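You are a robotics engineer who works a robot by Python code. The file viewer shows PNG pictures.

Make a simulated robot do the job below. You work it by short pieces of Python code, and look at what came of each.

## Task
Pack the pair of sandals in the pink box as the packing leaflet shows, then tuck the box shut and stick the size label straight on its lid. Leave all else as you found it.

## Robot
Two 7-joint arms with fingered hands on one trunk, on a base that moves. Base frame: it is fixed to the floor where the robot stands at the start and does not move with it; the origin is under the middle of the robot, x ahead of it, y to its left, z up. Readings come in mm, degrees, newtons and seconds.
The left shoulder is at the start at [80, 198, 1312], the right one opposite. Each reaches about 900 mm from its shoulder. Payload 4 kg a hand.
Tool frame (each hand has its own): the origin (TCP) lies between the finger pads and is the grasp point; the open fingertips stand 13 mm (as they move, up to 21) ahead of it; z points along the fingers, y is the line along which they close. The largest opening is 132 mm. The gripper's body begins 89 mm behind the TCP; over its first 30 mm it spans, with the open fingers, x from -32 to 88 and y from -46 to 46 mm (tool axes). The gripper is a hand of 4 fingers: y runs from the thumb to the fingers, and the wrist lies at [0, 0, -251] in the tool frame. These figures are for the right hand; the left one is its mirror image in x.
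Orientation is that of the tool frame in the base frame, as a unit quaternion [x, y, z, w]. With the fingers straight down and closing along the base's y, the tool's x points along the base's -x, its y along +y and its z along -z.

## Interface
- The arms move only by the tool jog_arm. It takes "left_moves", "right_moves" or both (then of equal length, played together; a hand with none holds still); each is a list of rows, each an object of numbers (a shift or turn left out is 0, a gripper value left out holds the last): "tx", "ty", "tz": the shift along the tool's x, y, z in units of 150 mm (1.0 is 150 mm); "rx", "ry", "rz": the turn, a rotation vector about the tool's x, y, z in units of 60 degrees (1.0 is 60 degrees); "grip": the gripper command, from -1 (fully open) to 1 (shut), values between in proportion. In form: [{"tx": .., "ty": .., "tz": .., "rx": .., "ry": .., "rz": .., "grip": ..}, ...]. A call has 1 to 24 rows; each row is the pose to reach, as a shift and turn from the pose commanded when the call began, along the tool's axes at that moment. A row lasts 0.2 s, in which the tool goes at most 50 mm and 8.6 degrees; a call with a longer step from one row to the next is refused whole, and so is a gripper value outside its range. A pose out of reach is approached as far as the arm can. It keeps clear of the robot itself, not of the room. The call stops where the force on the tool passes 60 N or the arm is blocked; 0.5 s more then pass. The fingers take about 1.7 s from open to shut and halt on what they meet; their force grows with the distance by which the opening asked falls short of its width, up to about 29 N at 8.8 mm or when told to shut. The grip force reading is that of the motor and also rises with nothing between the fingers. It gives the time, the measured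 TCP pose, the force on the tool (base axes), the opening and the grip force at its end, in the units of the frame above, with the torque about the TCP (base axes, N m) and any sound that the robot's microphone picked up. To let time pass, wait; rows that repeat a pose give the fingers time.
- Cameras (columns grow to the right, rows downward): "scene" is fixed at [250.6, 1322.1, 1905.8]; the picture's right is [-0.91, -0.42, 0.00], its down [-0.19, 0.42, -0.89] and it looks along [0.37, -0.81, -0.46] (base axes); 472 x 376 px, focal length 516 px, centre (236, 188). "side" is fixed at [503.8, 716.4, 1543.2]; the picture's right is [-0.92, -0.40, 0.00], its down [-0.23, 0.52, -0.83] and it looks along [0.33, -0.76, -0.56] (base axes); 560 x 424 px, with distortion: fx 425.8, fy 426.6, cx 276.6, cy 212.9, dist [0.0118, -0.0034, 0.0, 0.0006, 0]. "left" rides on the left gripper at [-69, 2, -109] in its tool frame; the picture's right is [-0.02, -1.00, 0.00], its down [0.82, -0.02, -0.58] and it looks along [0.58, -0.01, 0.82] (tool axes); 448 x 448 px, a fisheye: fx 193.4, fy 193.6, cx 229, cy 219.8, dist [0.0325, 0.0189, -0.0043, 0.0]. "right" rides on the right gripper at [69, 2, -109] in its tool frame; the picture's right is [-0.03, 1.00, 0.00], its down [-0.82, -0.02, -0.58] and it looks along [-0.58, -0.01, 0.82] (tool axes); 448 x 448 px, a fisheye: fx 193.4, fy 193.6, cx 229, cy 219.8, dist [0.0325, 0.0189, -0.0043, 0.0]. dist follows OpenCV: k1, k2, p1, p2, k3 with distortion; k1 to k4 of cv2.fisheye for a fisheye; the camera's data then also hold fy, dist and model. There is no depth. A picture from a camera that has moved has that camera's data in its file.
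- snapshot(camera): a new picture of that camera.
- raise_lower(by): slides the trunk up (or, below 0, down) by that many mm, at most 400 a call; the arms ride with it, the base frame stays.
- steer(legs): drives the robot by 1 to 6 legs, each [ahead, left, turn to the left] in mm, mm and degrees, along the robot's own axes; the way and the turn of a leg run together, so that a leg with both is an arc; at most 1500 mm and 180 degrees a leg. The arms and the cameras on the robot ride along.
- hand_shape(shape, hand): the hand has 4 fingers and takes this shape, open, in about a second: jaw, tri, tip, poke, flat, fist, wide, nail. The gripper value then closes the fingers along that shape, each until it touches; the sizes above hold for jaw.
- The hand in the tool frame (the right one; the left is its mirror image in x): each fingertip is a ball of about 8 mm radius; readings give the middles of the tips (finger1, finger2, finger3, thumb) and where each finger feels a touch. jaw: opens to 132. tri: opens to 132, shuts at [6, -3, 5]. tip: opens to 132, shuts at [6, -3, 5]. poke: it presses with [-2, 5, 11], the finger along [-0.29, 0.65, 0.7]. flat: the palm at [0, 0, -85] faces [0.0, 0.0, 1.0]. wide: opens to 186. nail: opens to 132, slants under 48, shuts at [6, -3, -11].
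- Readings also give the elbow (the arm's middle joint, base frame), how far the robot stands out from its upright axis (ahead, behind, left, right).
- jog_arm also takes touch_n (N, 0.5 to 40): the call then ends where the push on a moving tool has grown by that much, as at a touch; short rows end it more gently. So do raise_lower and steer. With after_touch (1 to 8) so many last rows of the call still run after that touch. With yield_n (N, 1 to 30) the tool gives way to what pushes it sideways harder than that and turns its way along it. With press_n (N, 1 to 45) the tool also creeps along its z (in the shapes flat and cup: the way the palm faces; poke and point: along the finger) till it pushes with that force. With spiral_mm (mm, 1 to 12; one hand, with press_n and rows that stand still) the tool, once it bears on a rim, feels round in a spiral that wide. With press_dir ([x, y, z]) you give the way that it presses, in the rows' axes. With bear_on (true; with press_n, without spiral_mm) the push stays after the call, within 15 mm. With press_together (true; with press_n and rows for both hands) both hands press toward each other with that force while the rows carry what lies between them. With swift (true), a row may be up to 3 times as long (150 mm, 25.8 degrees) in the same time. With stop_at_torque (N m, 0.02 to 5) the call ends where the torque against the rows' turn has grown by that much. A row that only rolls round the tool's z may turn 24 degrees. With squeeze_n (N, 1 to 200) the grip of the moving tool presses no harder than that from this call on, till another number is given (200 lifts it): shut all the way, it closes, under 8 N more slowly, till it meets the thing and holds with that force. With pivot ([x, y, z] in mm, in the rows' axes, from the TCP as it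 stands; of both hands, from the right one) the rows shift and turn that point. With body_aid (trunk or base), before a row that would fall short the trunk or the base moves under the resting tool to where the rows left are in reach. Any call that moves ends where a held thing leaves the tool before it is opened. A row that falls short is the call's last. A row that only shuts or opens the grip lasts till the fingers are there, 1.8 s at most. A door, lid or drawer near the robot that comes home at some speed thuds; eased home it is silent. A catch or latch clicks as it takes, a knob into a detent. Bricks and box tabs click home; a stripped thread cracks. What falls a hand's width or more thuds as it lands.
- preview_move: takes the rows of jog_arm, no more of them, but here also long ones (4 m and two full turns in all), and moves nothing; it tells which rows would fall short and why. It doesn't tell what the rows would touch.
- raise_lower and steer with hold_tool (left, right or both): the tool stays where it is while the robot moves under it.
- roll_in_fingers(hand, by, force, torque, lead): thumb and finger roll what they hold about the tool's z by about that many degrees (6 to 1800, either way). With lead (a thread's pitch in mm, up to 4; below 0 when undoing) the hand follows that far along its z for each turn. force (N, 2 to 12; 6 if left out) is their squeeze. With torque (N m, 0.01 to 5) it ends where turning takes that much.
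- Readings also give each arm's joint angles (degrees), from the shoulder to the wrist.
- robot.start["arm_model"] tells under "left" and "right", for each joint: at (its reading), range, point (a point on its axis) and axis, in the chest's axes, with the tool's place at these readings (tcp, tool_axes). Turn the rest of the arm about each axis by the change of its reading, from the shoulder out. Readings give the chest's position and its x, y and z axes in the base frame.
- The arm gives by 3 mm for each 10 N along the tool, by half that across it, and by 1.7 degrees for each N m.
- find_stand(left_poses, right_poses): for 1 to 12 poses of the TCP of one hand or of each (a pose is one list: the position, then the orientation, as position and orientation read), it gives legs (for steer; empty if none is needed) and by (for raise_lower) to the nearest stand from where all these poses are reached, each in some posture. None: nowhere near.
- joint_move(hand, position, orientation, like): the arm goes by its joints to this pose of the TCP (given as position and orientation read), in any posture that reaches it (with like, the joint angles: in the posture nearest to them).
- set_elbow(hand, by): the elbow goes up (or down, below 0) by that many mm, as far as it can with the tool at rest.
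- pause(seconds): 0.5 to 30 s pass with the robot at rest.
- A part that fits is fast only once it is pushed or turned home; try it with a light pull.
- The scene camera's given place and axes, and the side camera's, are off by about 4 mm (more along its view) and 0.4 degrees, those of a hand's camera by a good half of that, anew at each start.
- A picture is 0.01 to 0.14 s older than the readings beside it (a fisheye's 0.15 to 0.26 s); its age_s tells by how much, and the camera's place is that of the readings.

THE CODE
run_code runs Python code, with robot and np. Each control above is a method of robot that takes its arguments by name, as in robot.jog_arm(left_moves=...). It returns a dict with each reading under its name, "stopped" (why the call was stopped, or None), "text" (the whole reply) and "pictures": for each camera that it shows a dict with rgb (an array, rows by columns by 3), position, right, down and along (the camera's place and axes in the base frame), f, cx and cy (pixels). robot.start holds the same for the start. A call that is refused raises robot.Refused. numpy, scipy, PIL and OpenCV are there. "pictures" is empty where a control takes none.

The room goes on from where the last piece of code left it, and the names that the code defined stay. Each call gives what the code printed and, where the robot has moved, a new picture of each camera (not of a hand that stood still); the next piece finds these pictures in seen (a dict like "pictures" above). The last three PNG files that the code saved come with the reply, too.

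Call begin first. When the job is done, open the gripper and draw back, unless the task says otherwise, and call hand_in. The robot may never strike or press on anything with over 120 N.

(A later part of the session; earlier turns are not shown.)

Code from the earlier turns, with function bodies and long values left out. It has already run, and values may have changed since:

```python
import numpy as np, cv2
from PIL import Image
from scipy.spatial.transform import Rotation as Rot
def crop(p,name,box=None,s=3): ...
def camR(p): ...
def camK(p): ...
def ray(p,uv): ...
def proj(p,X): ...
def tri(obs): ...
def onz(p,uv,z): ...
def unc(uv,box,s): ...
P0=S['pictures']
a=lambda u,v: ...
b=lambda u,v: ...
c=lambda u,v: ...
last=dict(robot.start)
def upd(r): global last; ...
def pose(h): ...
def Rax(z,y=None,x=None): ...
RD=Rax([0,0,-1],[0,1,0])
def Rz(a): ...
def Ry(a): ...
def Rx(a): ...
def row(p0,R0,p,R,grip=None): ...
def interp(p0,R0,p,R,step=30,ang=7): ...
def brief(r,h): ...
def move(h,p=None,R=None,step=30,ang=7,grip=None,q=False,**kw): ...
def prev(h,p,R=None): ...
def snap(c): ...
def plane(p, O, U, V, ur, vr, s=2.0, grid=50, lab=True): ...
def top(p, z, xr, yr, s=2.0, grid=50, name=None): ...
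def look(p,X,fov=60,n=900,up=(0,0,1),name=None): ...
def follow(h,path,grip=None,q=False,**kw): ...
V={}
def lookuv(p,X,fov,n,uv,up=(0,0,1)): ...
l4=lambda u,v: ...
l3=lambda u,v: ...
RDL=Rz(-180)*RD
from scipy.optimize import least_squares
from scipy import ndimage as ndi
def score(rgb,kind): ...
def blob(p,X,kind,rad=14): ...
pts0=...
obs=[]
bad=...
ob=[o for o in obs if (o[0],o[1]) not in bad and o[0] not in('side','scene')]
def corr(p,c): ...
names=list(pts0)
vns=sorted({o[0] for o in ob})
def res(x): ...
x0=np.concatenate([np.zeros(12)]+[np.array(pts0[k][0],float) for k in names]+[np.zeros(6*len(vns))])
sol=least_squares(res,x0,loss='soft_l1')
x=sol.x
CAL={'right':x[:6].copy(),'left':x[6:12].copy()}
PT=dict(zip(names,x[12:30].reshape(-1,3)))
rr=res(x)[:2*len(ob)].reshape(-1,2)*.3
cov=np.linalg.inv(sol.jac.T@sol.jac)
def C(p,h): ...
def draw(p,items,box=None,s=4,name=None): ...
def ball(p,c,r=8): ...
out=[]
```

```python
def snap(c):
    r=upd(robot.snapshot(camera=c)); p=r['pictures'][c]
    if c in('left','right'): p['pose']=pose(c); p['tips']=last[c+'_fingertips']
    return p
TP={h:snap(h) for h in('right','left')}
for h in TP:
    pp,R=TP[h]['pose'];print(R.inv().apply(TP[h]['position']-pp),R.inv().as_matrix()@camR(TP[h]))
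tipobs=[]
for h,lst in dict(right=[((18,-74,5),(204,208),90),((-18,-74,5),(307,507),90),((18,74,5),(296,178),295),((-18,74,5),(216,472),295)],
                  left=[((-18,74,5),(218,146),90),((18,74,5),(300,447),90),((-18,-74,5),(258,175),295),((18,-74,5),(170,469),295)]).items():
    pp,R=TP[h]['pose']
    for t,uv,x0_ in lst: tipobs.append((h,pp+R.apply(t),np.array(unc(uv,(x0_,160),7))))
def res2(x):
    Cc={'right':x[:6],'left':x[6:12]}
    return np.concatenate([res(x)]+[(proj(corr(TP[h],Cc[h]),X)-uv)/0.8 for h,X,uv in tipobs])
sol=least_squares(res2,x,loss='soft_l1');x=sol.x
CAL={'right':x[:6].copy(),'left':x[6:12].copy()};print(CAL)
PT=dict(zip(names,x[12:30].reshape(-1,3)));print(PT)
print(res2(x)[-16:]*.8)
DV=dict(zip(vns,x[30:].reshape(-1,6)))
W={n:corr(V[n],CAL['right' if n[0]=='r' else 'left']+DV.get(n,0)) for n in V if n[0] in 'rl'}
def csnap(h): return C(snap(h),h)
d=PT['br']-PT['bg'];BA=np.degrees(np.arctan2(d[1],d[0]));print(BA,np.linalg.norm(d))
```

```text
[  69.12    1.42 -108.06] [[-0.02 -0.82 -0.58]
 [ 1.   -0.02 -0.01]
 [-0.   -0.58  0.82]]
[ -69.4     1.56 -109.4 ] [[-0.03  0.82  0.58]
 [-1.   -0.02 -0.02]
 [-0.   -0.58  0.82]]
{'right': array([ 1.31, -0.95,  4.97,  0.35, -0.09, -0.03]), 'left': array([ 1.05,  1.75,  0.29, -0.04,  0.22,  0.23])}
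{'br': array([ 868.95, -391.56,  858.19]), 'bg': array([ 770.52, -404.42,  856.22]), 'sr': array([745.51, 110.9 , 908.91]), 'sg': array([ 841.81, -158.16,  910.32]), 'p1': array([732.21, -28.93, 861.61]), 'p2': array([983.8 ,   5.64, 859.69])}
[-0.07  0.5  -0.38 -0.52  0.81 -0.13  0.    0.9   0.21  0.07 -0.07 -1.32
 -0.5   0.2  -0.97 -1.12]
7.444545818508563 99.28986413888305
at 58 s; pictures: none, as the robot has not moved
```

```python
BA=7.2;BO=np.array([819.7,-398.0,0]);RB=Rz(BA)
def B(u,v,z): return BO+RB.apply([u,v,z])
def toB(X): return RB.inv().apply(np.array(X,float)-BO)
def topB(p,z,ur,vr,s=4,grid=20,name=None,O=None,R=None):
    if O is None:O=BO;R=RB
    im=plane(p,np.array([O[0],O[1],z]),R.apply([0,-1,0]),R.apply([-1,0,0]),(-vr[1],-vr[0]),(-ur[1],-ur[0]),s).copy()
    if grid:
        ov=im.copy()
        for x in range(int(np.ceil(ur[0]/grid))*grid,ur[1],grid):
            v=int((ur[1]-x)*s);cv2.line(ov,(0,v),(im.shape[1],v),(0,255,255),1)
            for I in(im,ov):cv2.putText(I,str(x),(2,v-2),0,.45,(0,0,255),1)
        for y in range(int(np.ceil(vr[0]/grid))*grid,vr[1],grid):
            u=int((vr[1]-y)*s);cv2.line(ov,(u,0),(u,im.shape[0]),(0,255,255),1)
            for I in(im,ov):cv2.putText(I,str(y),(u+2,12),0,.45,(0,0,255),1)
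        im=cv2.addWeighted(im,.75,ov,.25,0)
    if name: Image.fromarray(im).save(name)
    return im
topB(W['r4'],857,(-110,110),(-140,160),4.5,name='a.png')
topB(W['r6'],857,(-110,110),(-140,160),4.5,name='b.png')
topB(W['r5'],857,(-110,110),(-140,160),4.5,name='c.png')
for n in('r4','r5','r6','r7','r3'):print(n,toB(W[n]['position']))
```

```text
r4 [ -64.57   62.81 1094.05]
r5 [ -21.65  -65.77 1122.56]
r6 [ -17.58   66.63 1124.53]
r7 [ -66.4   -37.64 1093.48]
r3 [ -66.87   12.97 1112.79]
at 58 s; pictures: a.png, b.png, c.png
```

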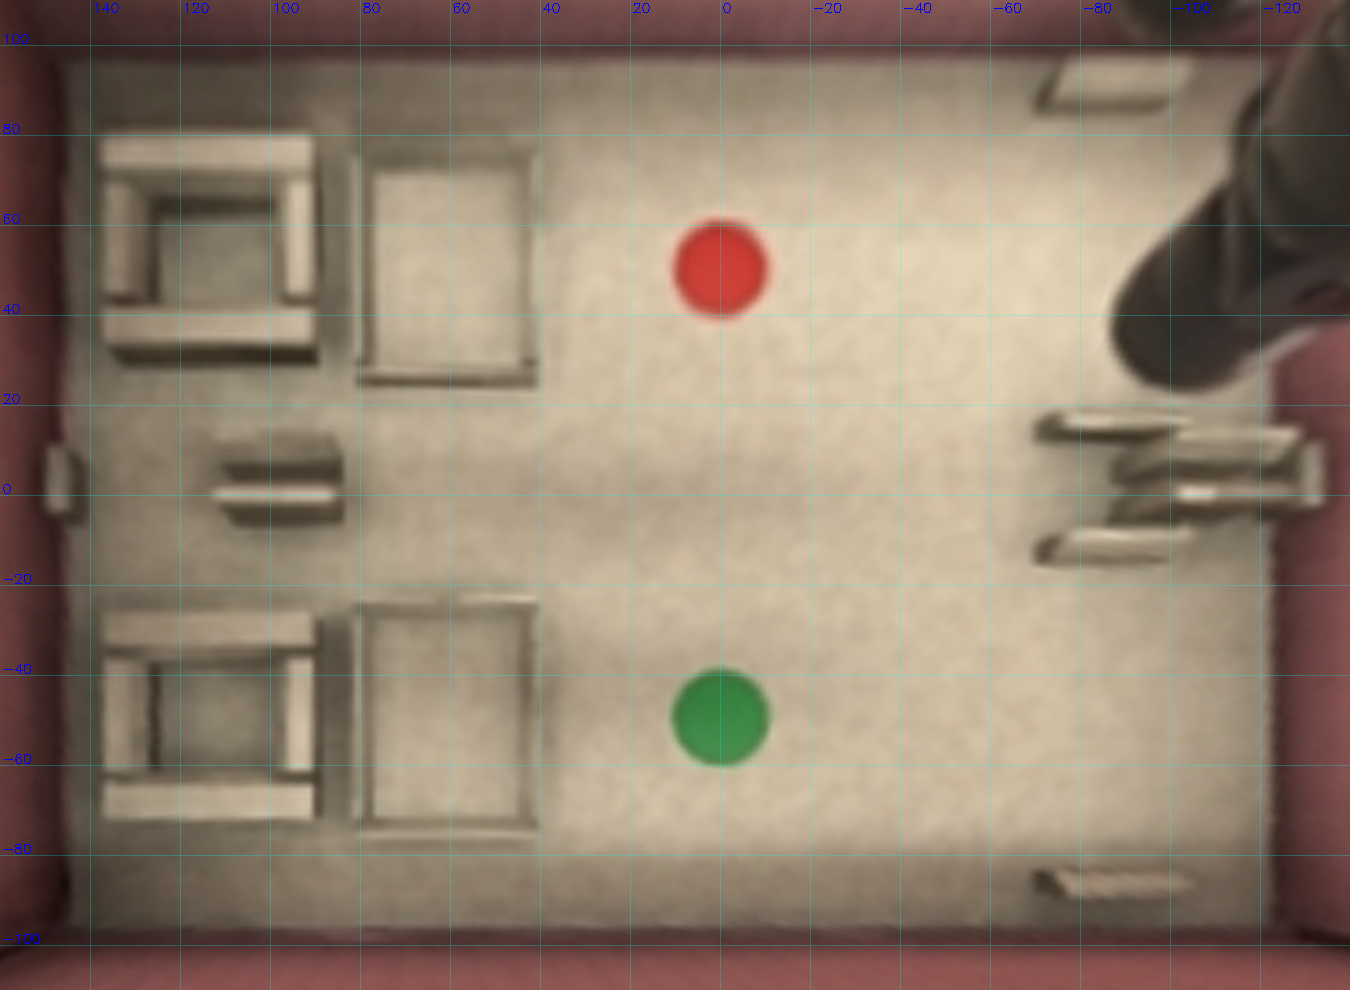

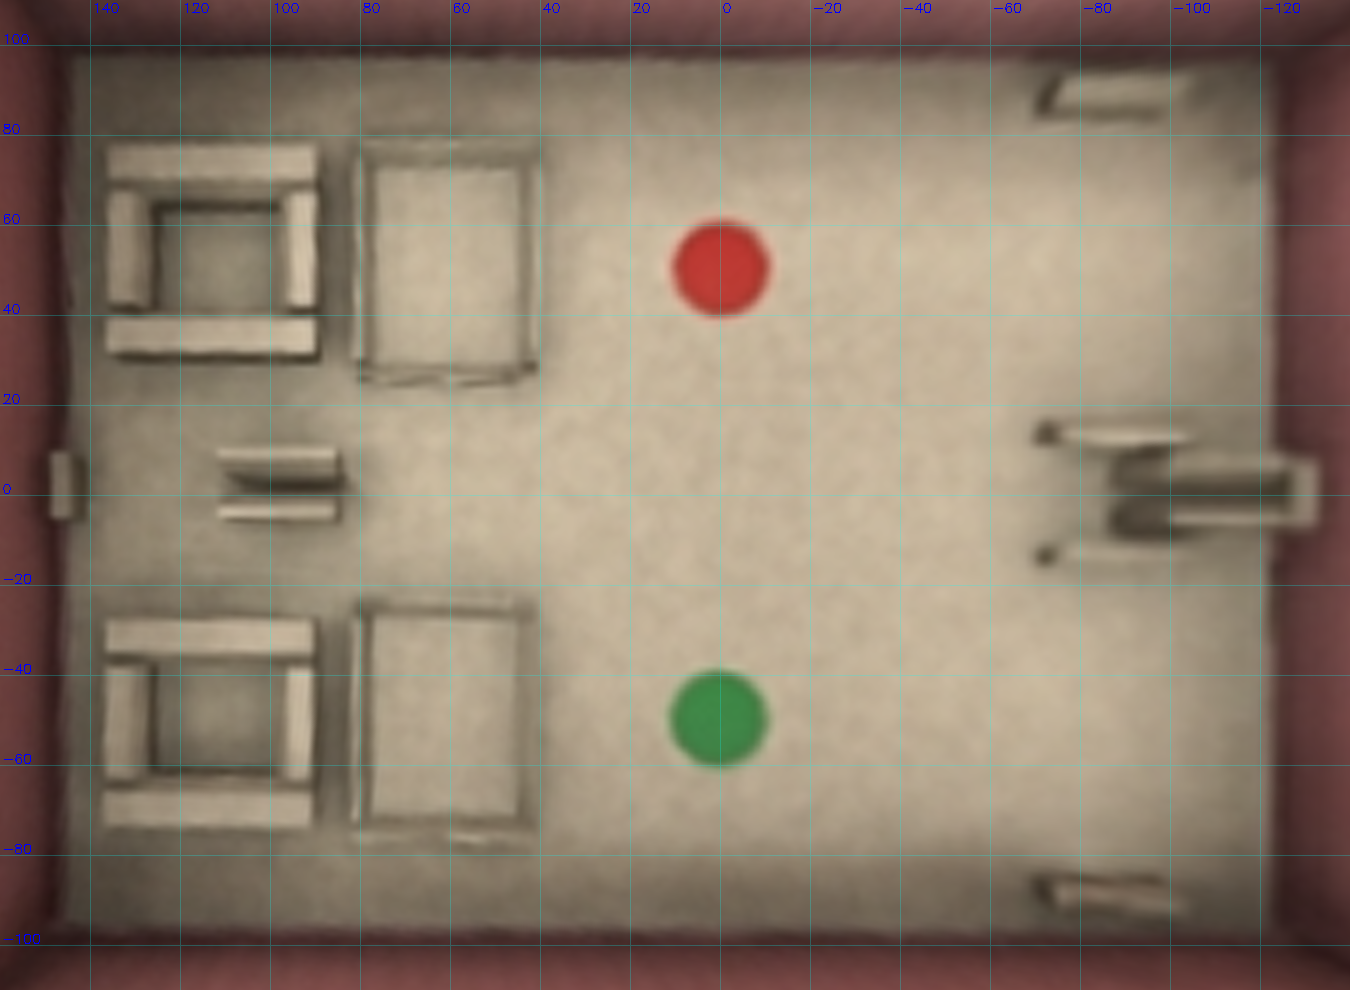

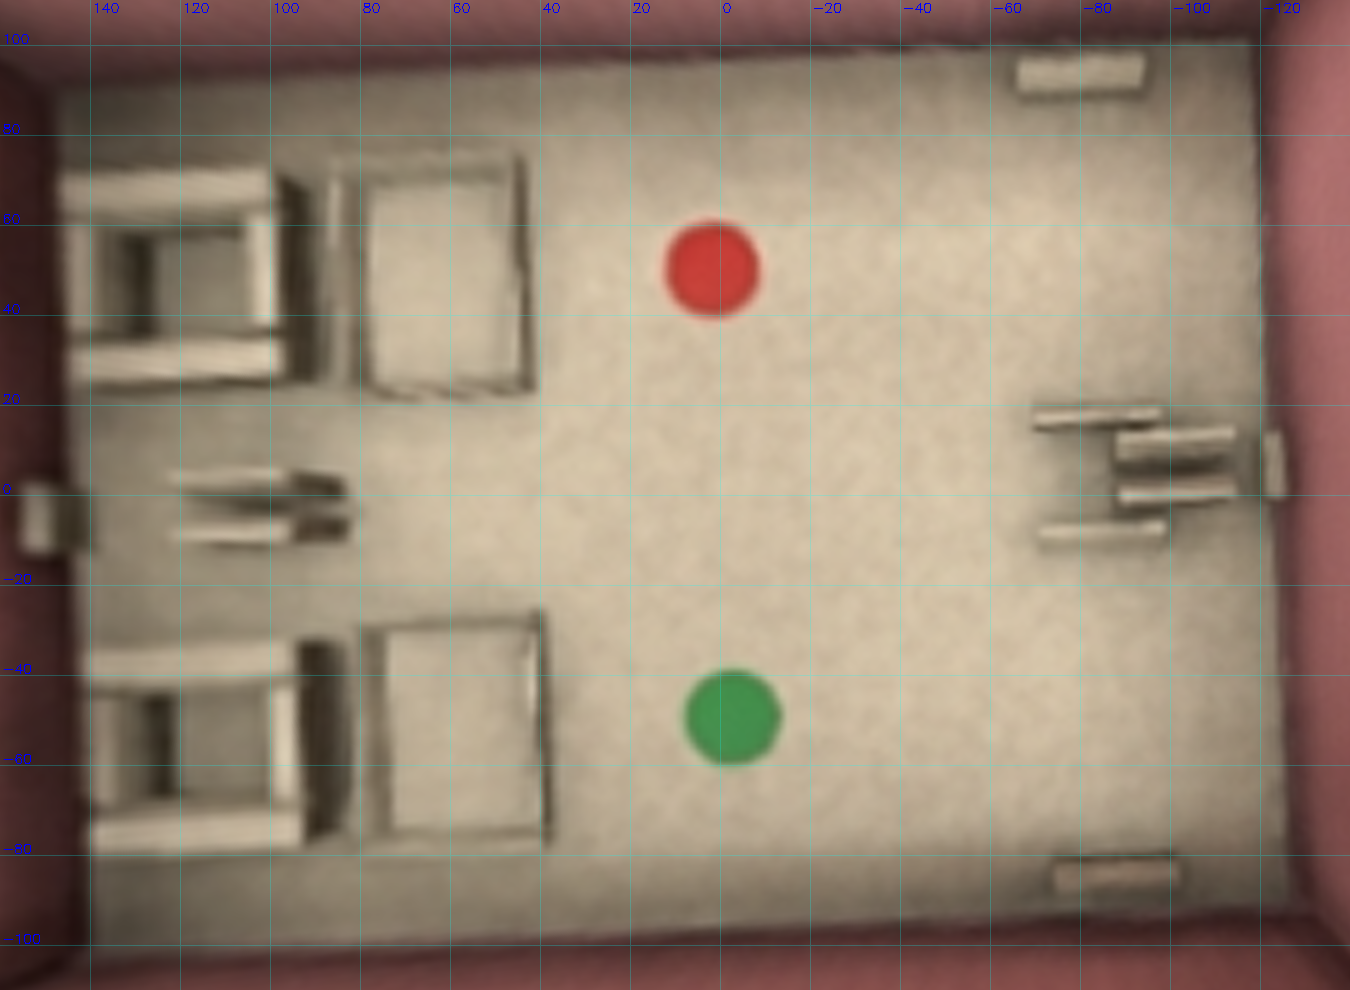

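```python
def snap(c,w=0.6):
    if w: upd(robot.pause(seconds=w))
    r=upd(robot.snapshot(camera=c)); p=r['pictures'][c]
    if c in('left','right'): p['pose']=pose(c); p['tips']=last[c+'_fingertips']
    return p
Vold=V;V={}
seq=[([825,-440,990],7),([815,-345,990],7),([800,-400,1020],52),([800,-400,1020],97),([800,-400,1020],7),([800,-400,1020],-83),([780,-400,1100],-30),([770,-230,1100],7),([760,-100,1030],7),([760,-60,1020],-60),([780,-80,1020],7),([780,-100,1020],60)]
for i,(p,yaw) in enumerate(seq):
    move('right',p,Rz(yaw)*RD,q=True);V[f'r{i}']=snap('right')
move('right',[760,-200,1100],Rz(7)*RD,q=True)
move('right',[760,-420,1100],Rz(7)*RD)
seq=[([800,130,1020],0),([880,120,1020],5),([860,20,1020],5),([820,-40,1030],-50),([820,0,1030],0),([820,40,1030],60),([730,-30,1010],7),([720,100,1020],7)]
for i,(p,yaw) in enumerate(seq):
    move('left',p,Rz(yaw)*RDL,q=True);V[f'l{i}']=snap('left')
brief(last,'left')
pts0={k:(PT[k],pts0[k][1]) for k in PT}
obs=[]
for vn,p in V.items():
    s=''
    for k,(X,kind) in pts0.items():
        b_=blob(C(p,'right' if vn[0]=='r' else 'left'),X,kind,8)
        if b_: obs.append((vn,k,np.array(b_[1:3]))); s+=f' {k}:d{b_[0]:.1f}/n{b_[3]}'
    print(vn,s)
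```

```text
right t 94.4 p [ 756.9 -421.7 1099.9] z [-0.  0. -1.] y [-0.12  0.99  0.  ] F [ 0.1 -0.2 -0.2] M [ 0.   -0.01 -0.01] open 132.1 gf 0.1  
    ["right joints allow a turn about the tool's z of: [180.0, -190.0]"]
left t 113.6 p [ 717.4  101.8 1020.6] z [ 0. -0. -1.] y [ 0.12 -0.99  0.  ] F [-1.   0.1  0.5] M [0.02 0.02 0.  ] open 132.1 gf 0.1  
    ['taken']
r0  br:d0.3/n156 bg:d1.0/n243
r1  br:d0.7/n152 bg:d0.7/n231 p1:d4.7/n7
r2  br:d0.7/n130 bg:d0.4/n179
r3  br:d1.1/n156 bg:d0.7/n167
r4  br:d0.7/n118 bg:d0.7/n184 sg:d1.7/n17
r5  br:d1.2/n158 bg:d0.6/n161
r6  br:d0.6/n73 bg:d0.7/n99 sg:d1.4/n73 p1:d6.3/n9 p2:d0.6/n12
r7  br:d0.6/n58 bg:d0.7/n78 sr:d1.5/n28 sg:d0.8/n87 p1:d0.4/n35 p2:d1.0/n14
r8  br:d0.3/n45 bg:d0.9/n60 sr:d0.2/n88 sg:d0.8/n146 p1:d6.9/n6 p2:d0.2/n23
r9  sr:d0.7/n265 sg:d1.1/n129 p1:d0.9/n104 p2:d3.2/n27
r10  br:d0.7/n45 bg:d0.5/n61 sr:d1.0/n117 sg:d0.7/n172 p1:d5.0/n31 p2:d0.7/n29
r11  br:d7.5/n6 sr:d0.9/n37 sg:d1.1/n226 p1:d0.6/n66 p2:d0.4/n27
l0  sr:d1.9/n279 sg:d0.3/n86 p1:d1.2/n65 p2:d0.9/n24
l1  sr:d0.9/n331 sg:d0.4/n123 p1:d0.6/n68 p2:d0.3/n43
l2  sr:d1.0/n254 sg:d0.8/n179 p1:d7.9/n9 p2:d0.9/n46
l3  br:d1.1/n14 sr:d0.8/n273 sg:d0.9/n130 p1:d5.5/n30 p2:d0.9/n42
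l4  br:d0.9/n31 bg:d1.9/n20 sr:d0.8/n210 sg:d4.5/n50 p1:d0.4/n87 p2:d0.4/n36
l5  sr:d1.3/n159 sg:d0.2/n248 p1:d5.3/n47 p2:d0.6/n36
l6  br:d1.6/n23 bg:d2.3/n15 p1:d1.1/n70 p2:d1.0/n17
l7  sr:d1.5/n171 sg:d1.4/n75 p1:d1.3/n62 p2:d1.0/n15
at 114 s; pictures: scene, right, left, side
```

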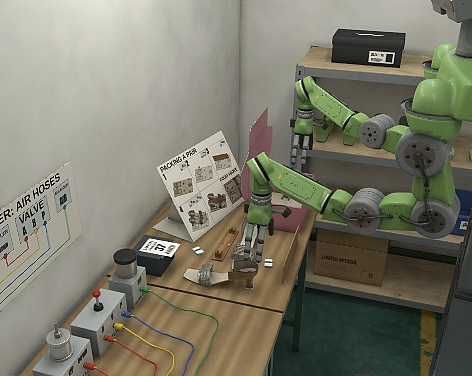

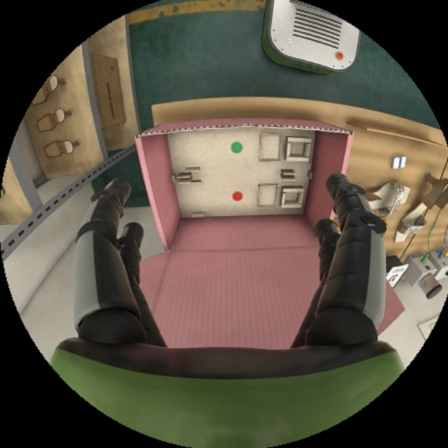

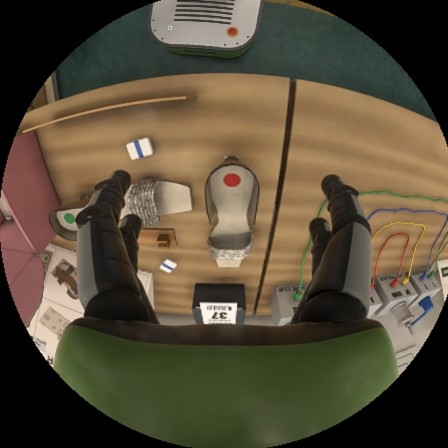

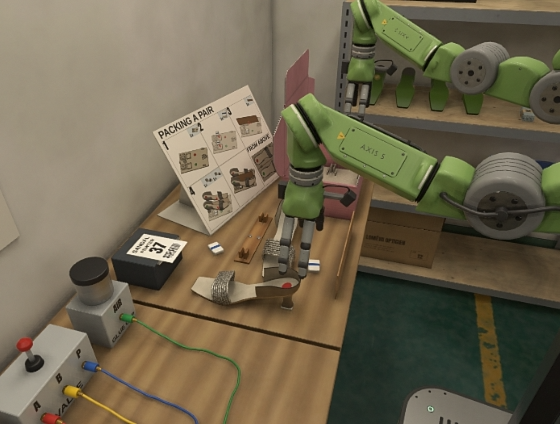

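```python
ob=[o for o in obs if np.linalg.norm(proj(C(V[o[0]],'right' if o[0][0]=='r' else 'left'),PT[o[1]])-o[2])<2.4 and (o[0],o[1]) not in {('r4','sg'),('l3','br'),('l4','bg'),('l6','bg'),('l6','br')}]
vns=sorted({o[0] for o in ob})
x0=np.concatenate([x[:30],np.zeros(6*len(vns))])
sol=least_squares(res2,x0,loss='soft_l1');x=sol.x
CAL={'right':x[:6].copy(),'left':x[6:12].copy()};print(CAL)
PT=dict(zip(names,x[12:30].reshape(-1,3)));print(PT)
rr=res(x)[:2*len(ob)].reshape(-1,2)*.3
print(np.sqrt((rr**2).mean()),[(o[0],o[1],r) for o,r in zip(ob,rr) if np.abs(r).max()>.6])
print(res2(x)[-16:]*.8)
DV=dict(zip(vns,x[30:].reshape(-1,6)));print(np.array(list(DV.values())).std(0))
Wold=W
W={n:corr(V[n],CAL['right' if n[0]=='r' else 'left']+DV.get(n,0)) for n in V}
d=PT['br']-PT['bg'];print(np.degrees(np.arctan2(d[1],d[0])),np.linalg.norm(d))
top(W['l0'],860,(680,1000),(30,200),4,grid=20,name='a.png')
top(W['r10'],860,(640,1020),(-230,80),3.4,grid=20,name='b.png')
top(W['l6'],860,(620,900),(-230,80),3.4,grid=20,name='c.png')
for n in('l0','r10','l6'):print(W[n]['position'])
```

```text
{'right': array([ 1.39, -1.4 ,  5.2 ,  0.18, -0.09, -0.06]), 'left': array([ 0.25,  1.8 , -0.  , -0.03,  0.59,  0.12])}
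{'br': array([ 869.85, -391.55,  857.5 ]), 'bg': array([ 770.98, -404.33,  857.19]), 'sr': array([745.62, 110.25, 909.87]), 'sg': array([ 842.85, -158.97,  908.28]), 'p1': array([732.67, -29.29, 860.93]), 'p2': array([983.43,   6.74, 859.95])}
0.1534376399976441 [('r11', 'sr', array([-0.73, -0.25]))]
[-0.41  0.54 -0.62 -0.5   0.93  0.01  0.01  1.03  0.18 -0.24 -0.3  -1.54
 -0.96  0.53 -1.54 -1.01]
[0.43 0.5  0.44 0.03 0.03 0.02]
7.363835836262284 99.69935028303225
[ 732.05  127.48 1129.71]
[ 713.    -84.61 1124.46]
[ 662.22  -38.49 1119.85]
at 114 s; pictures: a.png, b.png, c.png
```

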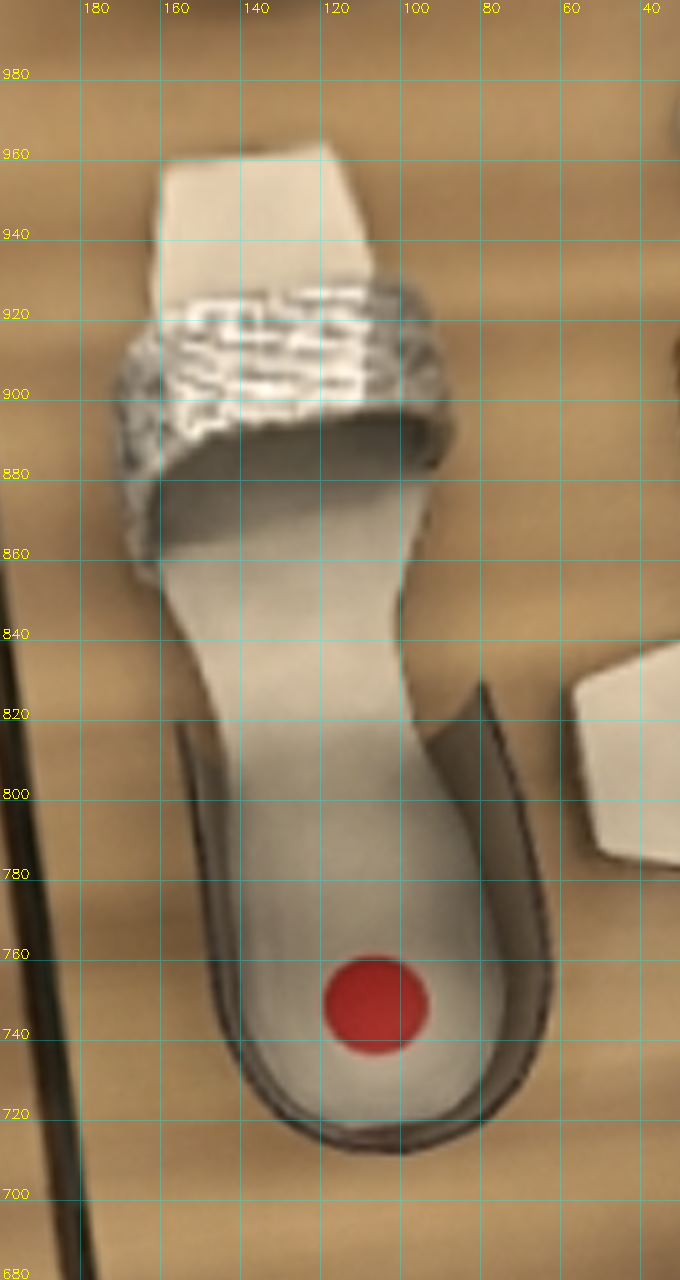

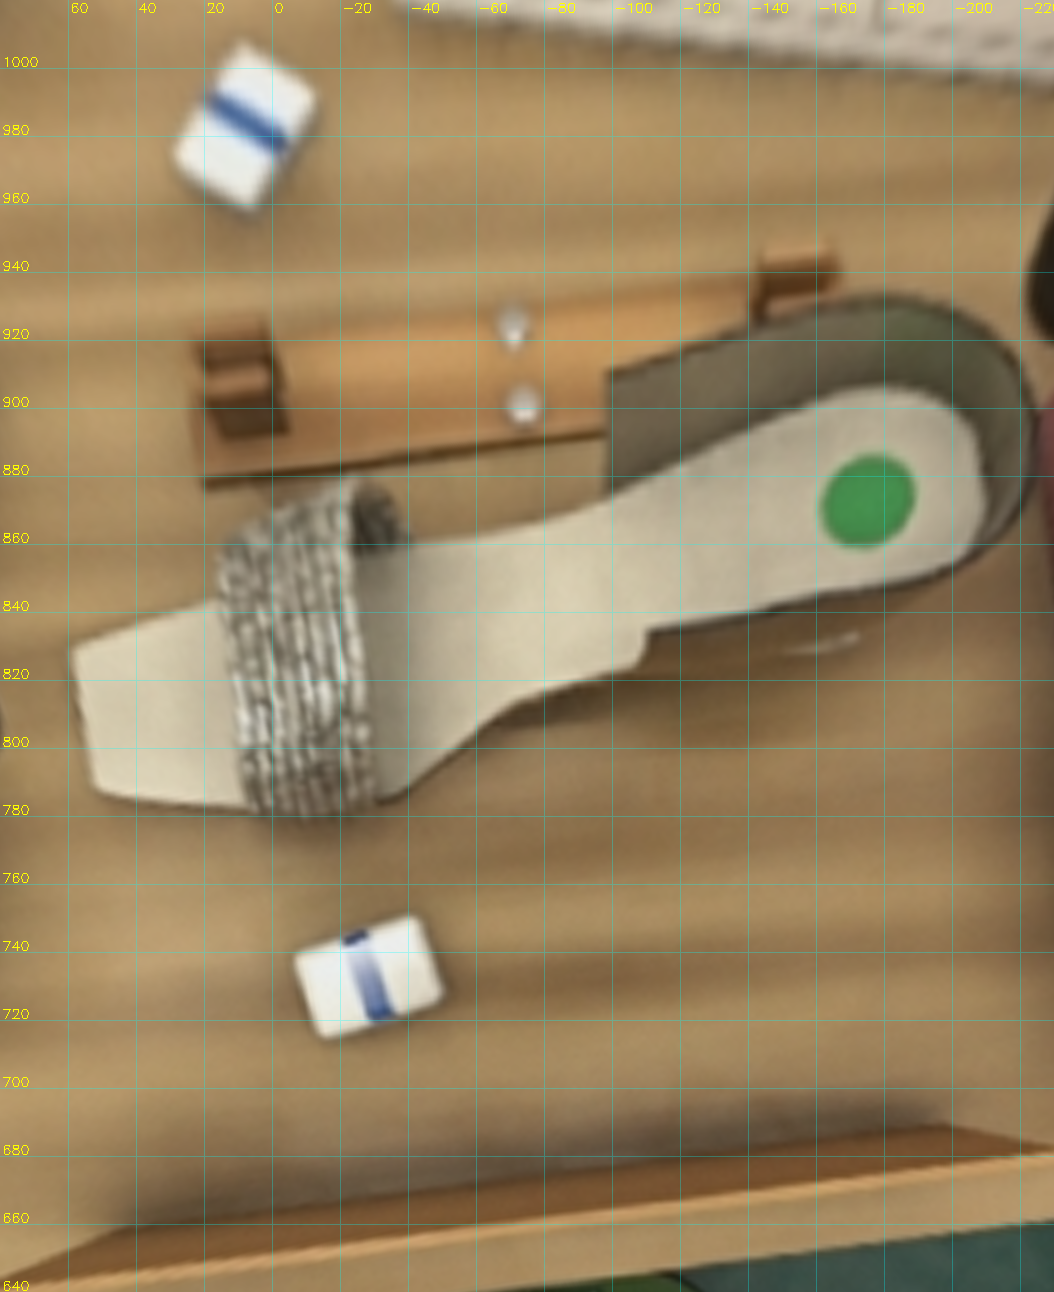

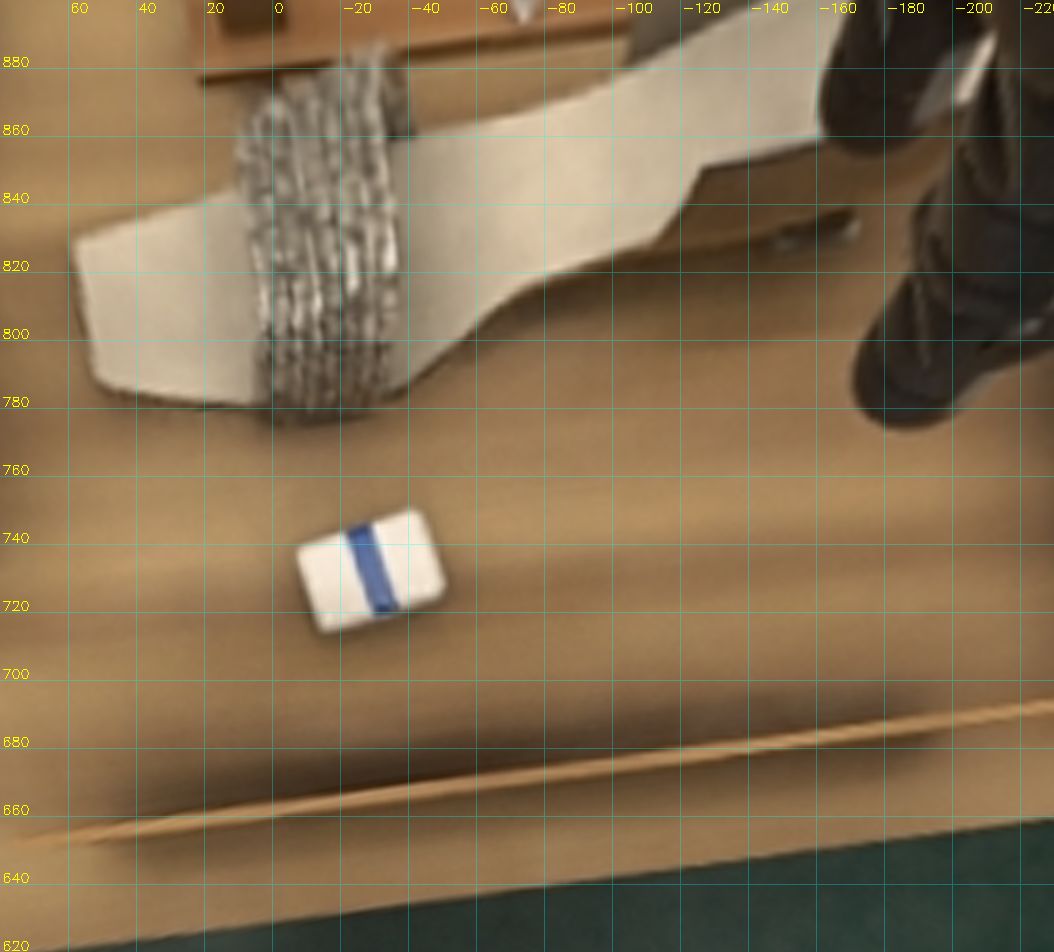

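```python
BA=7.3;BO=np.array([*(PT['br']+PT['bg'])[:2]/2,0]);RB=Rz(BA);print(BO)
def G(op): return float(np.clip(1-2*op/132,-1,1))
def grip(h,g,n=1,**kw):
    r=upd(robot.jog_arm(**{h+'_moves':[{'grip':float(g)}]*n},**kw));brief(r,h);print('  tips',r[h+'_fingertips'],[ (k,v) for k,v in r.items() if 'touch' in k]);return r
move('right',[700,-250,1090],Rz(97)*RD)
r=upd(robot.hand_shape(shape='tip',hand='right'));print(r['right_fingertips'])
grip('right',G(40))
move('left',[690,30,1110],Rax([0,-0.6,-0.8],x=[0,-0.8,0.6]))
p=csnap('left');look(p,[700,-250,1170],60,name='a.png')
```

```text
[ 820.42 -397.94    0.  ]
right t 116.6 p [ 700.9 -248.9 1089.1] z [ 0.   -0.01 -1.  ] y [-0.99 -0.12 -0.  ] F [-0.6  0.2 -0.9] M [0.04 0.   0.  ] open 132.1 gf 0.0  
    ["right joints allow a turn about the tool's z of: [250.0, -100.0]"]
[[17.6, 73.8, 4.3], [-18.0, 74.6, 4.8], [-18.0, -74.5, 6.0], [17.9, -74.0, 5.4]]
right t 120.4 p [ 700.5 -250.3 1089.5] z [ 0.01 -0.01 -1.  ] y [-0.99 -0.12 -0.01] F [0.3 0.2 1.1] M [-0.02 -0.02  0.02] open 39.2 gf 0.1  
    ["right joints allow a turn about the tool's z of: [250.0, -100.0]"]
  tips [[19.0, 26.7, 4.6], [-18.1, 26.4, 5.1], [-18.2, -27.4, 3.9], [17.7, -29.3, 5.0]] []
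left t 124.4 p [ 691.4   27.8 1112.9] z [ 0.   -0.59 -0.8 ] y [-1. -0.  0.] F [-0.1  0.2  0.1] M [ 0.02 -0.01  0.01] open 132.1 gf 0.1  
    ["left joints allow a turn about the tool's z of: [80.0, -280.0]"]
at 125 s; pictures: scene, right, left, side, a.png
```

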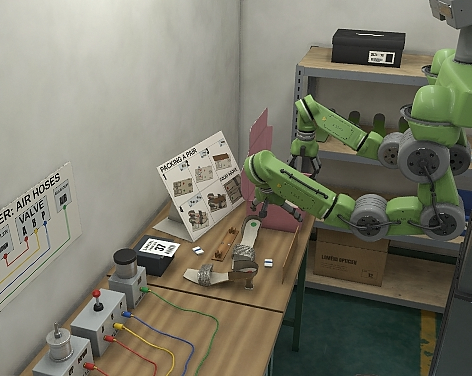

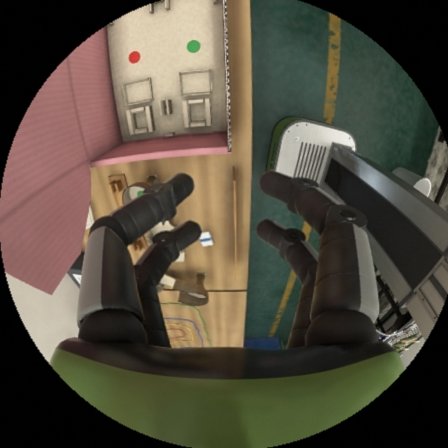

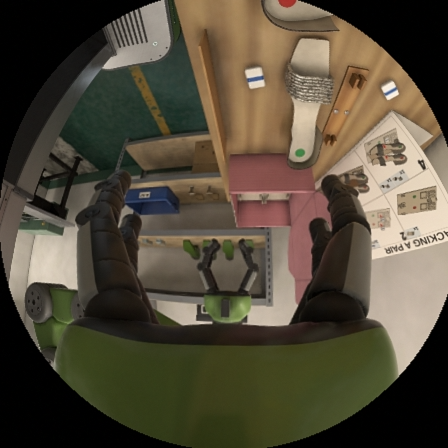

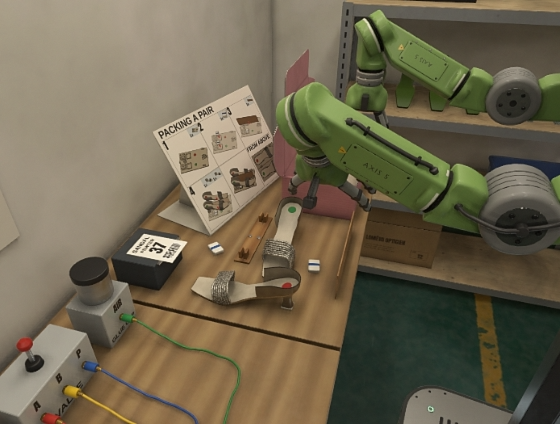

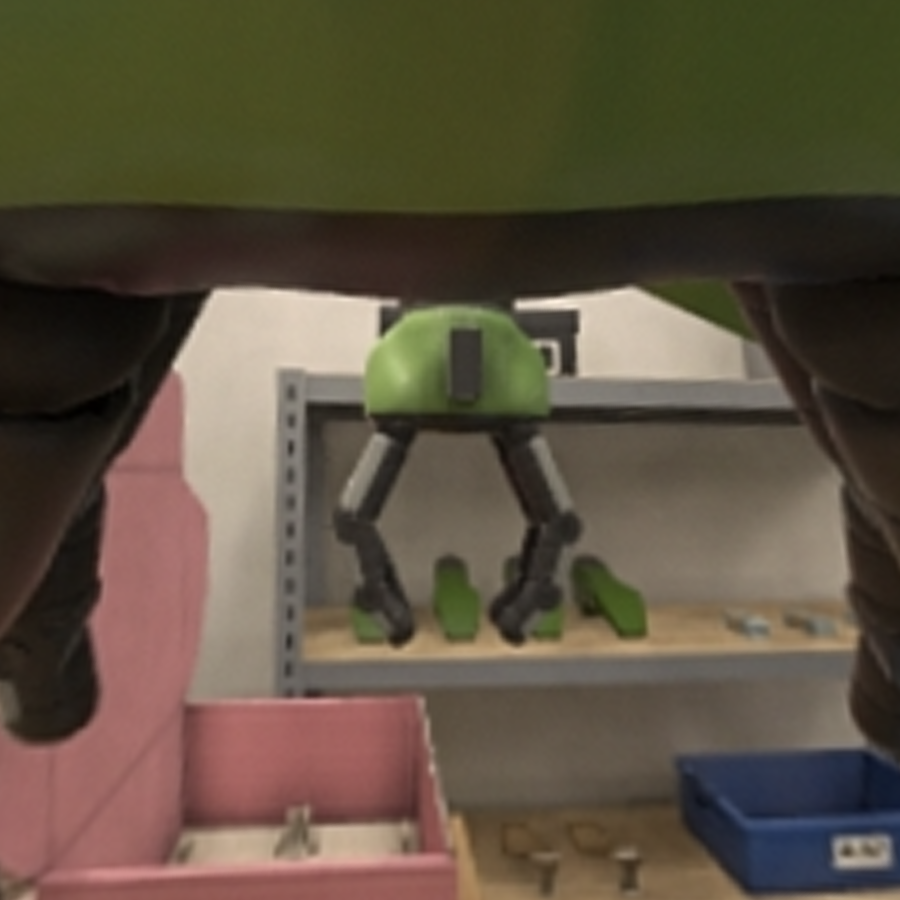

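```python
ims=[]
def tips(h):
    return np.array(last[h+'_fingertips'])
for sh in('tip','nail','tri'):
    upd(robot.hand_shape(shape=sh,hand='right'))
    for op in(40,28,14,0):
        r=upd(robot.jog_arm(right_moves=[{'grip':G(op)}]*2));print(sh,op,r['right_opening'],r['right_fingertips'])
        if op in(28,0):
            p=csnap('left');ims.append(look(p,[700,-250,1140],28,400))
Image.fromarray(np.vstack([np.hstack(ims[0::2]),np.hstack(ims[1::2])])).save('a.png')
```

```text
tip 40 39.1 [[17.9, 27.9, 5.0], [-18.6, 26.9, 5.7], [-17.2, -27.0, 4.7], [18.2, -28.2, 4.8]]
tip 28 27.7 [[18.4, 21.2, 4.5], [-18.5, 21.3, 4.6], [-18.2, -21.0, 4.4], [18.4, -21.0, 5.1]]
tip 14 13.9 [[17.8, 13.7, 4.3], [-18.4, 13.7, 4.1], [-17.7, -13.6, 4.9], [17.8, -14.9, 5.4]]
tip 0 0.0 [[18.0, 4.3, 3.7], [-18.1, 5.3, 5.0], [-17.7, -5.0, 5.8], [17.7, -5.3, 3.3]]
nail 40 38.9 [[17.4, 28.1, -10.5], [-17.5, 27.8, -10.9], [-18.2, -28.2, -10.9], [17.8, -27.7, -11.7]]
nail 28 26.5 [[18.4, 21.8, -11.0], [-18.1, 21.2, -10.6], [-18.1, -21.3, -11.1], [17.6, -21.2, -11.8]]
nail 14 12.9 [[18.2, 14.1, -10.9], [-18.2, 12.6, -10.5], [-18.0, -13.3, -11.0], [18.1, -15.0, -11.6]]
nail 0 0.1 [[18.6, 4.1, -12.5], [-18.1, 5.0, -10.5], [-17.9, -5.2, -10.7], [18.2, -5.5, -12.4]]
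tri 40 40.1 [[17.9, 27.4, 4.3], [-18.4, 26.8, 5.2], [-18.5, -27.2, 5.0], [17.8, -28.4, 5.1]]
tri 28 27.0 [[17.6, 21.0, 5.4], [-18.8, 21.0, 4.3], [-17.9, -19.8, 4.5], [18.7, -20.7, 4.6]]
tri 14 14.1 [[17.4, 15.1, 5.2], [-17.6, 16.1, 5.4], [-18.8, -14.7, 4.9], [18.4, -15.2, 5.3]]
tri 0 0.0 [[17.5, 4.6, 4.7], [-19.0, 4.8, 4.6], [-17.6, -4.6, 3.9], [17.6, -4.0, 3.8]]
Traceback (most recent call last):
  File "code21", line 11, in <module>
    Image.fromarray(np.vstack([np.hstack(ims[0::2]),np.hstack(ims[1::2])])).save('a.png')
                               ~~~~~~~~~^^^^^^^^^^^
ValueError: all the input array dimensions except for the concatenation axis must match exactly, but along dimension 0, the array at index 0 has size 401 and the array at index 1 has size 400
at 150 s; pictures: scene, right, side
```

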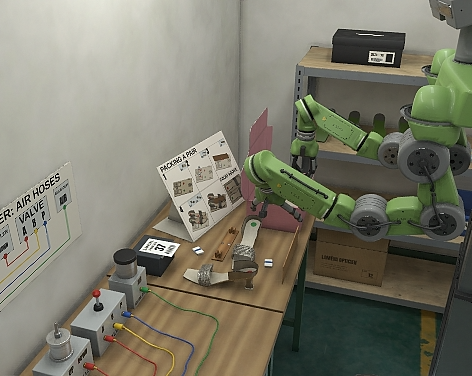

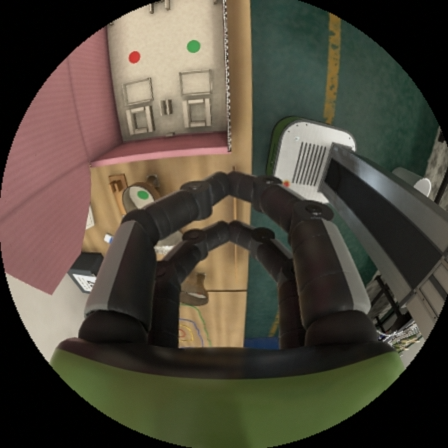

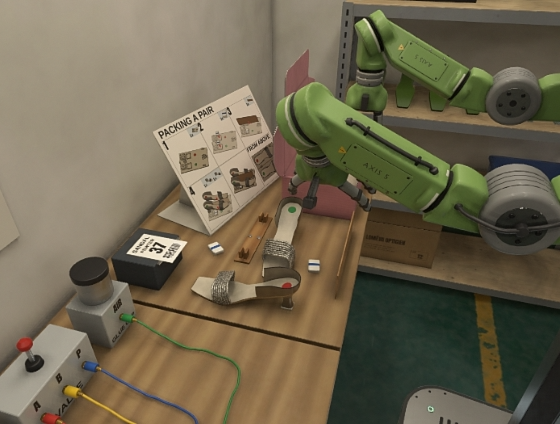

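```python
def tile(ims,cols,name):
    h=min(i.shape[0] for i in ims);w=min(i.shape[1] for i in ims);ims=[i[:h,:w] for i in ims]
    while len(ims)%cols: ims.append(np.zeros_like(ims[0]))
    Image.fromarray(np.vstack([np.hstack(ims[i:i+cols]) for i in range(0,len(ims),cols)])).save(name)
tile(ims[0::2]+ims[1::2],3,'a.png')
```

```text
at 150 s; pictures: a.png
```

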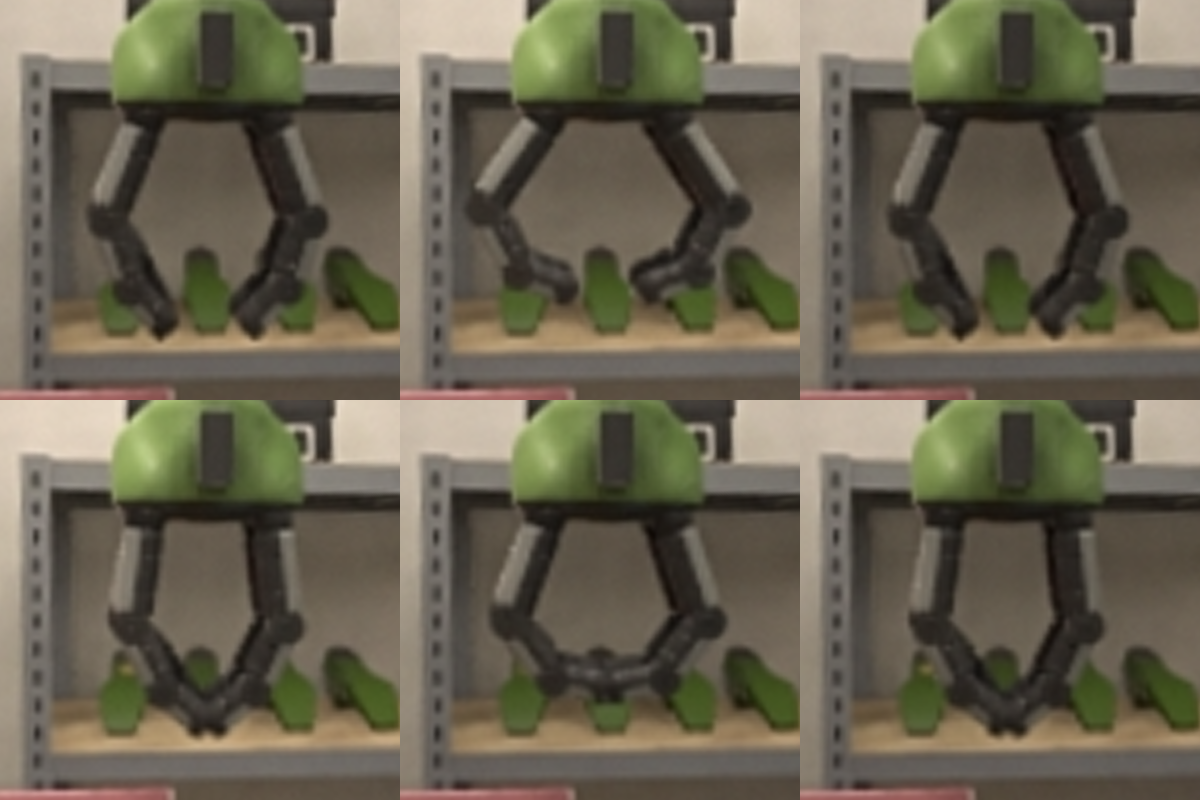

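```python
upd(robot.hand_shape(shape='jaw',hand='right'))
top(Wold['r0'],0,(-100,1000),(-1100,500),0.7,grid=100,name='a.png')
top(W['r7'],0,(-100,1000),(-1100,500),0.7,grid=100,name='b.png')
```

```text
at 152 s; pictures: scene, right, side, a.png, b.png
```

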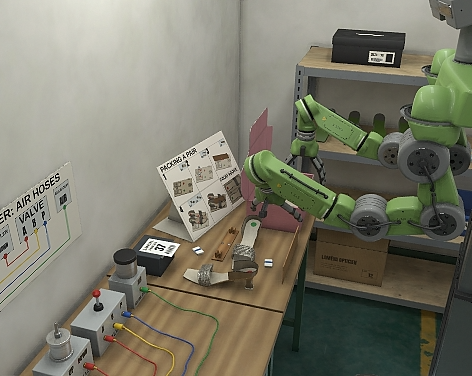

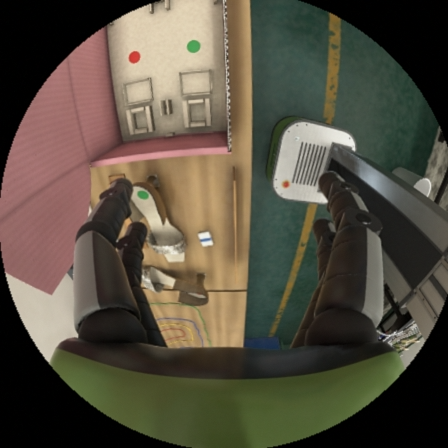

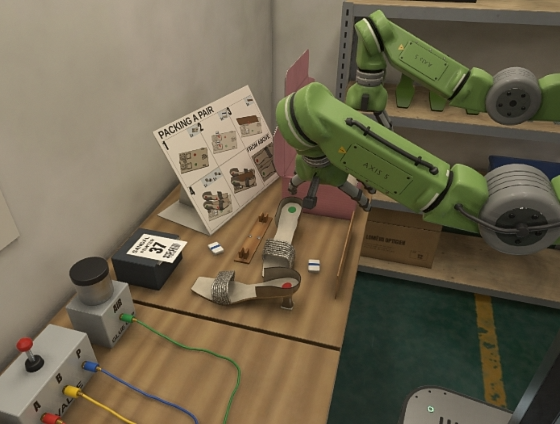

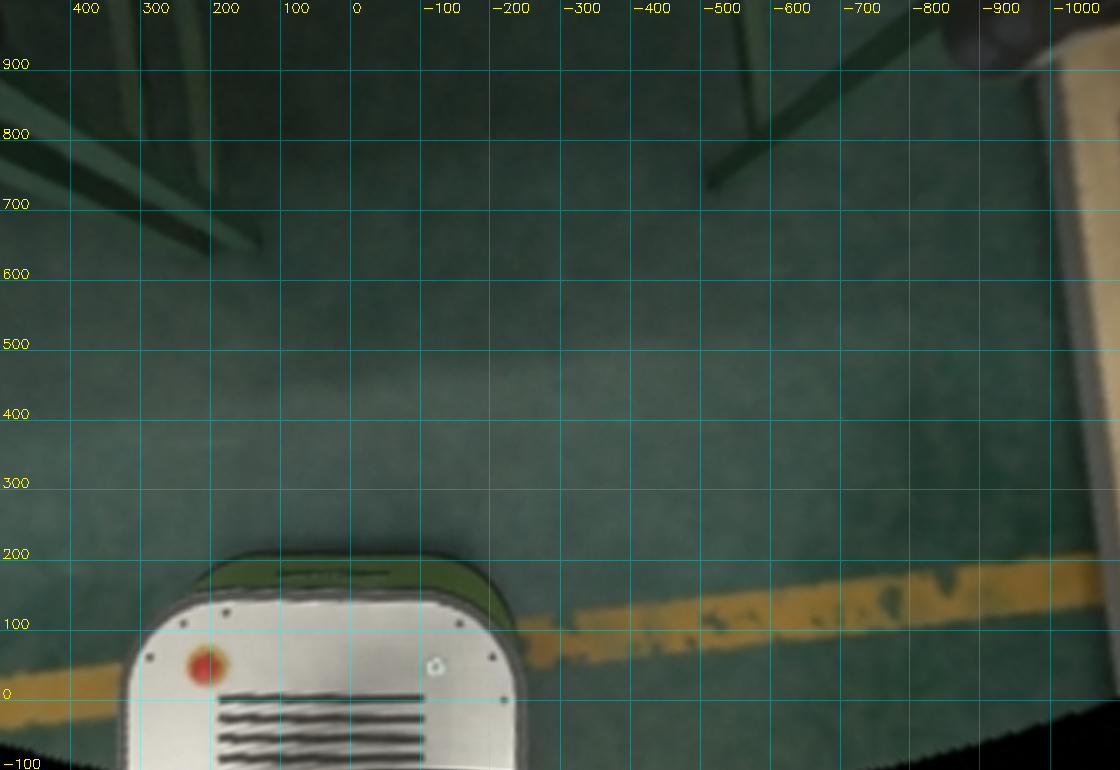

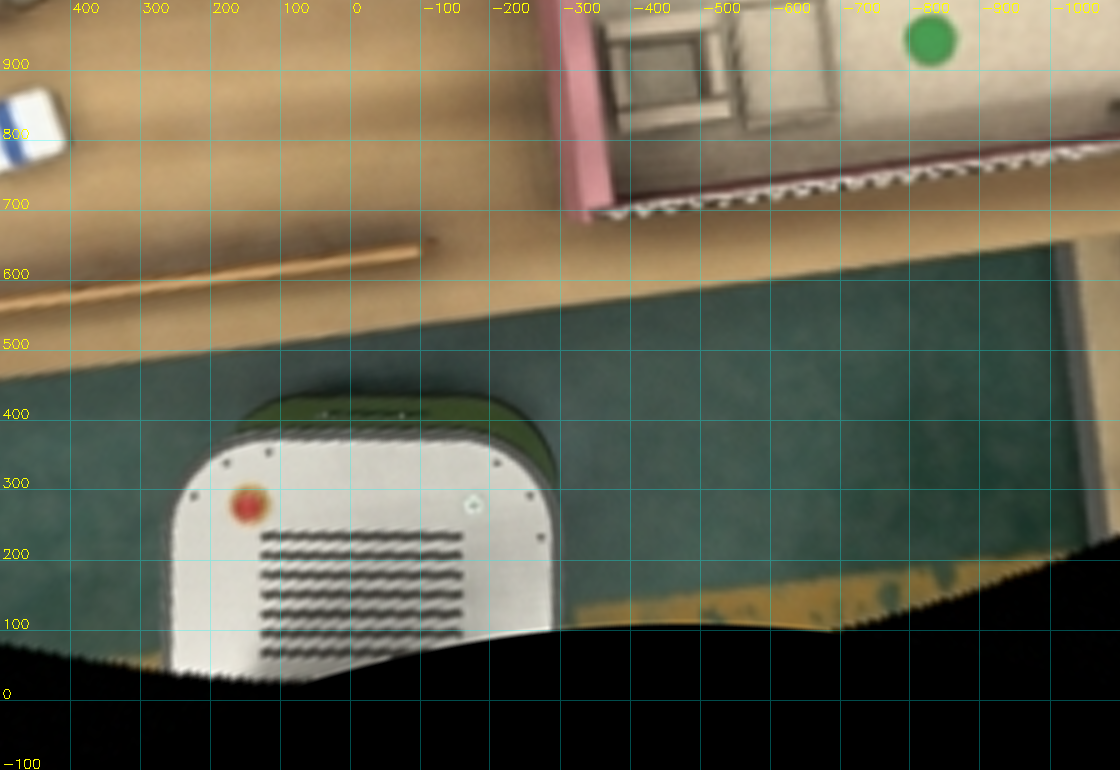

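```python
def base(): return np.array(last['robot x, y, heading'],float)
def drive(x,y,hd,**kw):
    b=base();d=Rz(-b[2]).apply([x-b[0],y-b[1],0])
    legs=[]
    if np.hypot(d[0],d[1])>3: legs.append([float(d[0]),float(d[1]),0])
    if abs(hd-b[2])>.5: legs.append([0,0,float(hd-b[2])])
    r=upd(robot.steer(legs=legs,**kw));print('base',base(),r['stopped'],'chest',last['chest position']);return r
move('left',[690,230,1080],RDL)
move('right',[680,-110,1080],RD)
drive(330,-20,7)
brief(last,'left');brief(last,'right')
```

```text
left t 154.8 p [ 691.1  230.6 1079.2] z [-0. -0. -1.] y [-0.01 -1.    0.  ] F [-0.2  0.2 -0.1] M [-0.02  0.04  0.  ] open 132.1 gf 0.0  
    ["left joints allow a turn about the tool's z of: [140.0, -210.0]"]
right t 158.6 p [ 678.1 -112.  1079.3] z [-0.01  0.   -1.  ] y [-0.  1.  0.] F [ 0.5  0.9 -0.5] M [ 0.   -0.01  0.03] open 131.6 gf 0.0  
    ["right joints allow a turn about the tool's z of: [130.0, -220.0]"]
base [332.  -19.2   6.8] None chest [336.5, -18.0, 1403.1]
left t 161.2 p [ 763.8  325.8 1078.3] z [-0. -0. -1.] y [ 0.11 -0.99  0.  ] F [0.4 0.3 0.2] M [-0.01  0.05  0.  ] open 132.1 gf 0.0  
right t 161.2 p [ 793.2  -14.2 1080.6] z [-0.  0. -1.] y [-0.12  0.99  0.  ] F [ 0.1 -0.6 -1. ] M [ 0.    0.02 -0.03] open 131.6 gf 0.1
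at 161 s; pictures: scene, right, left, side
```

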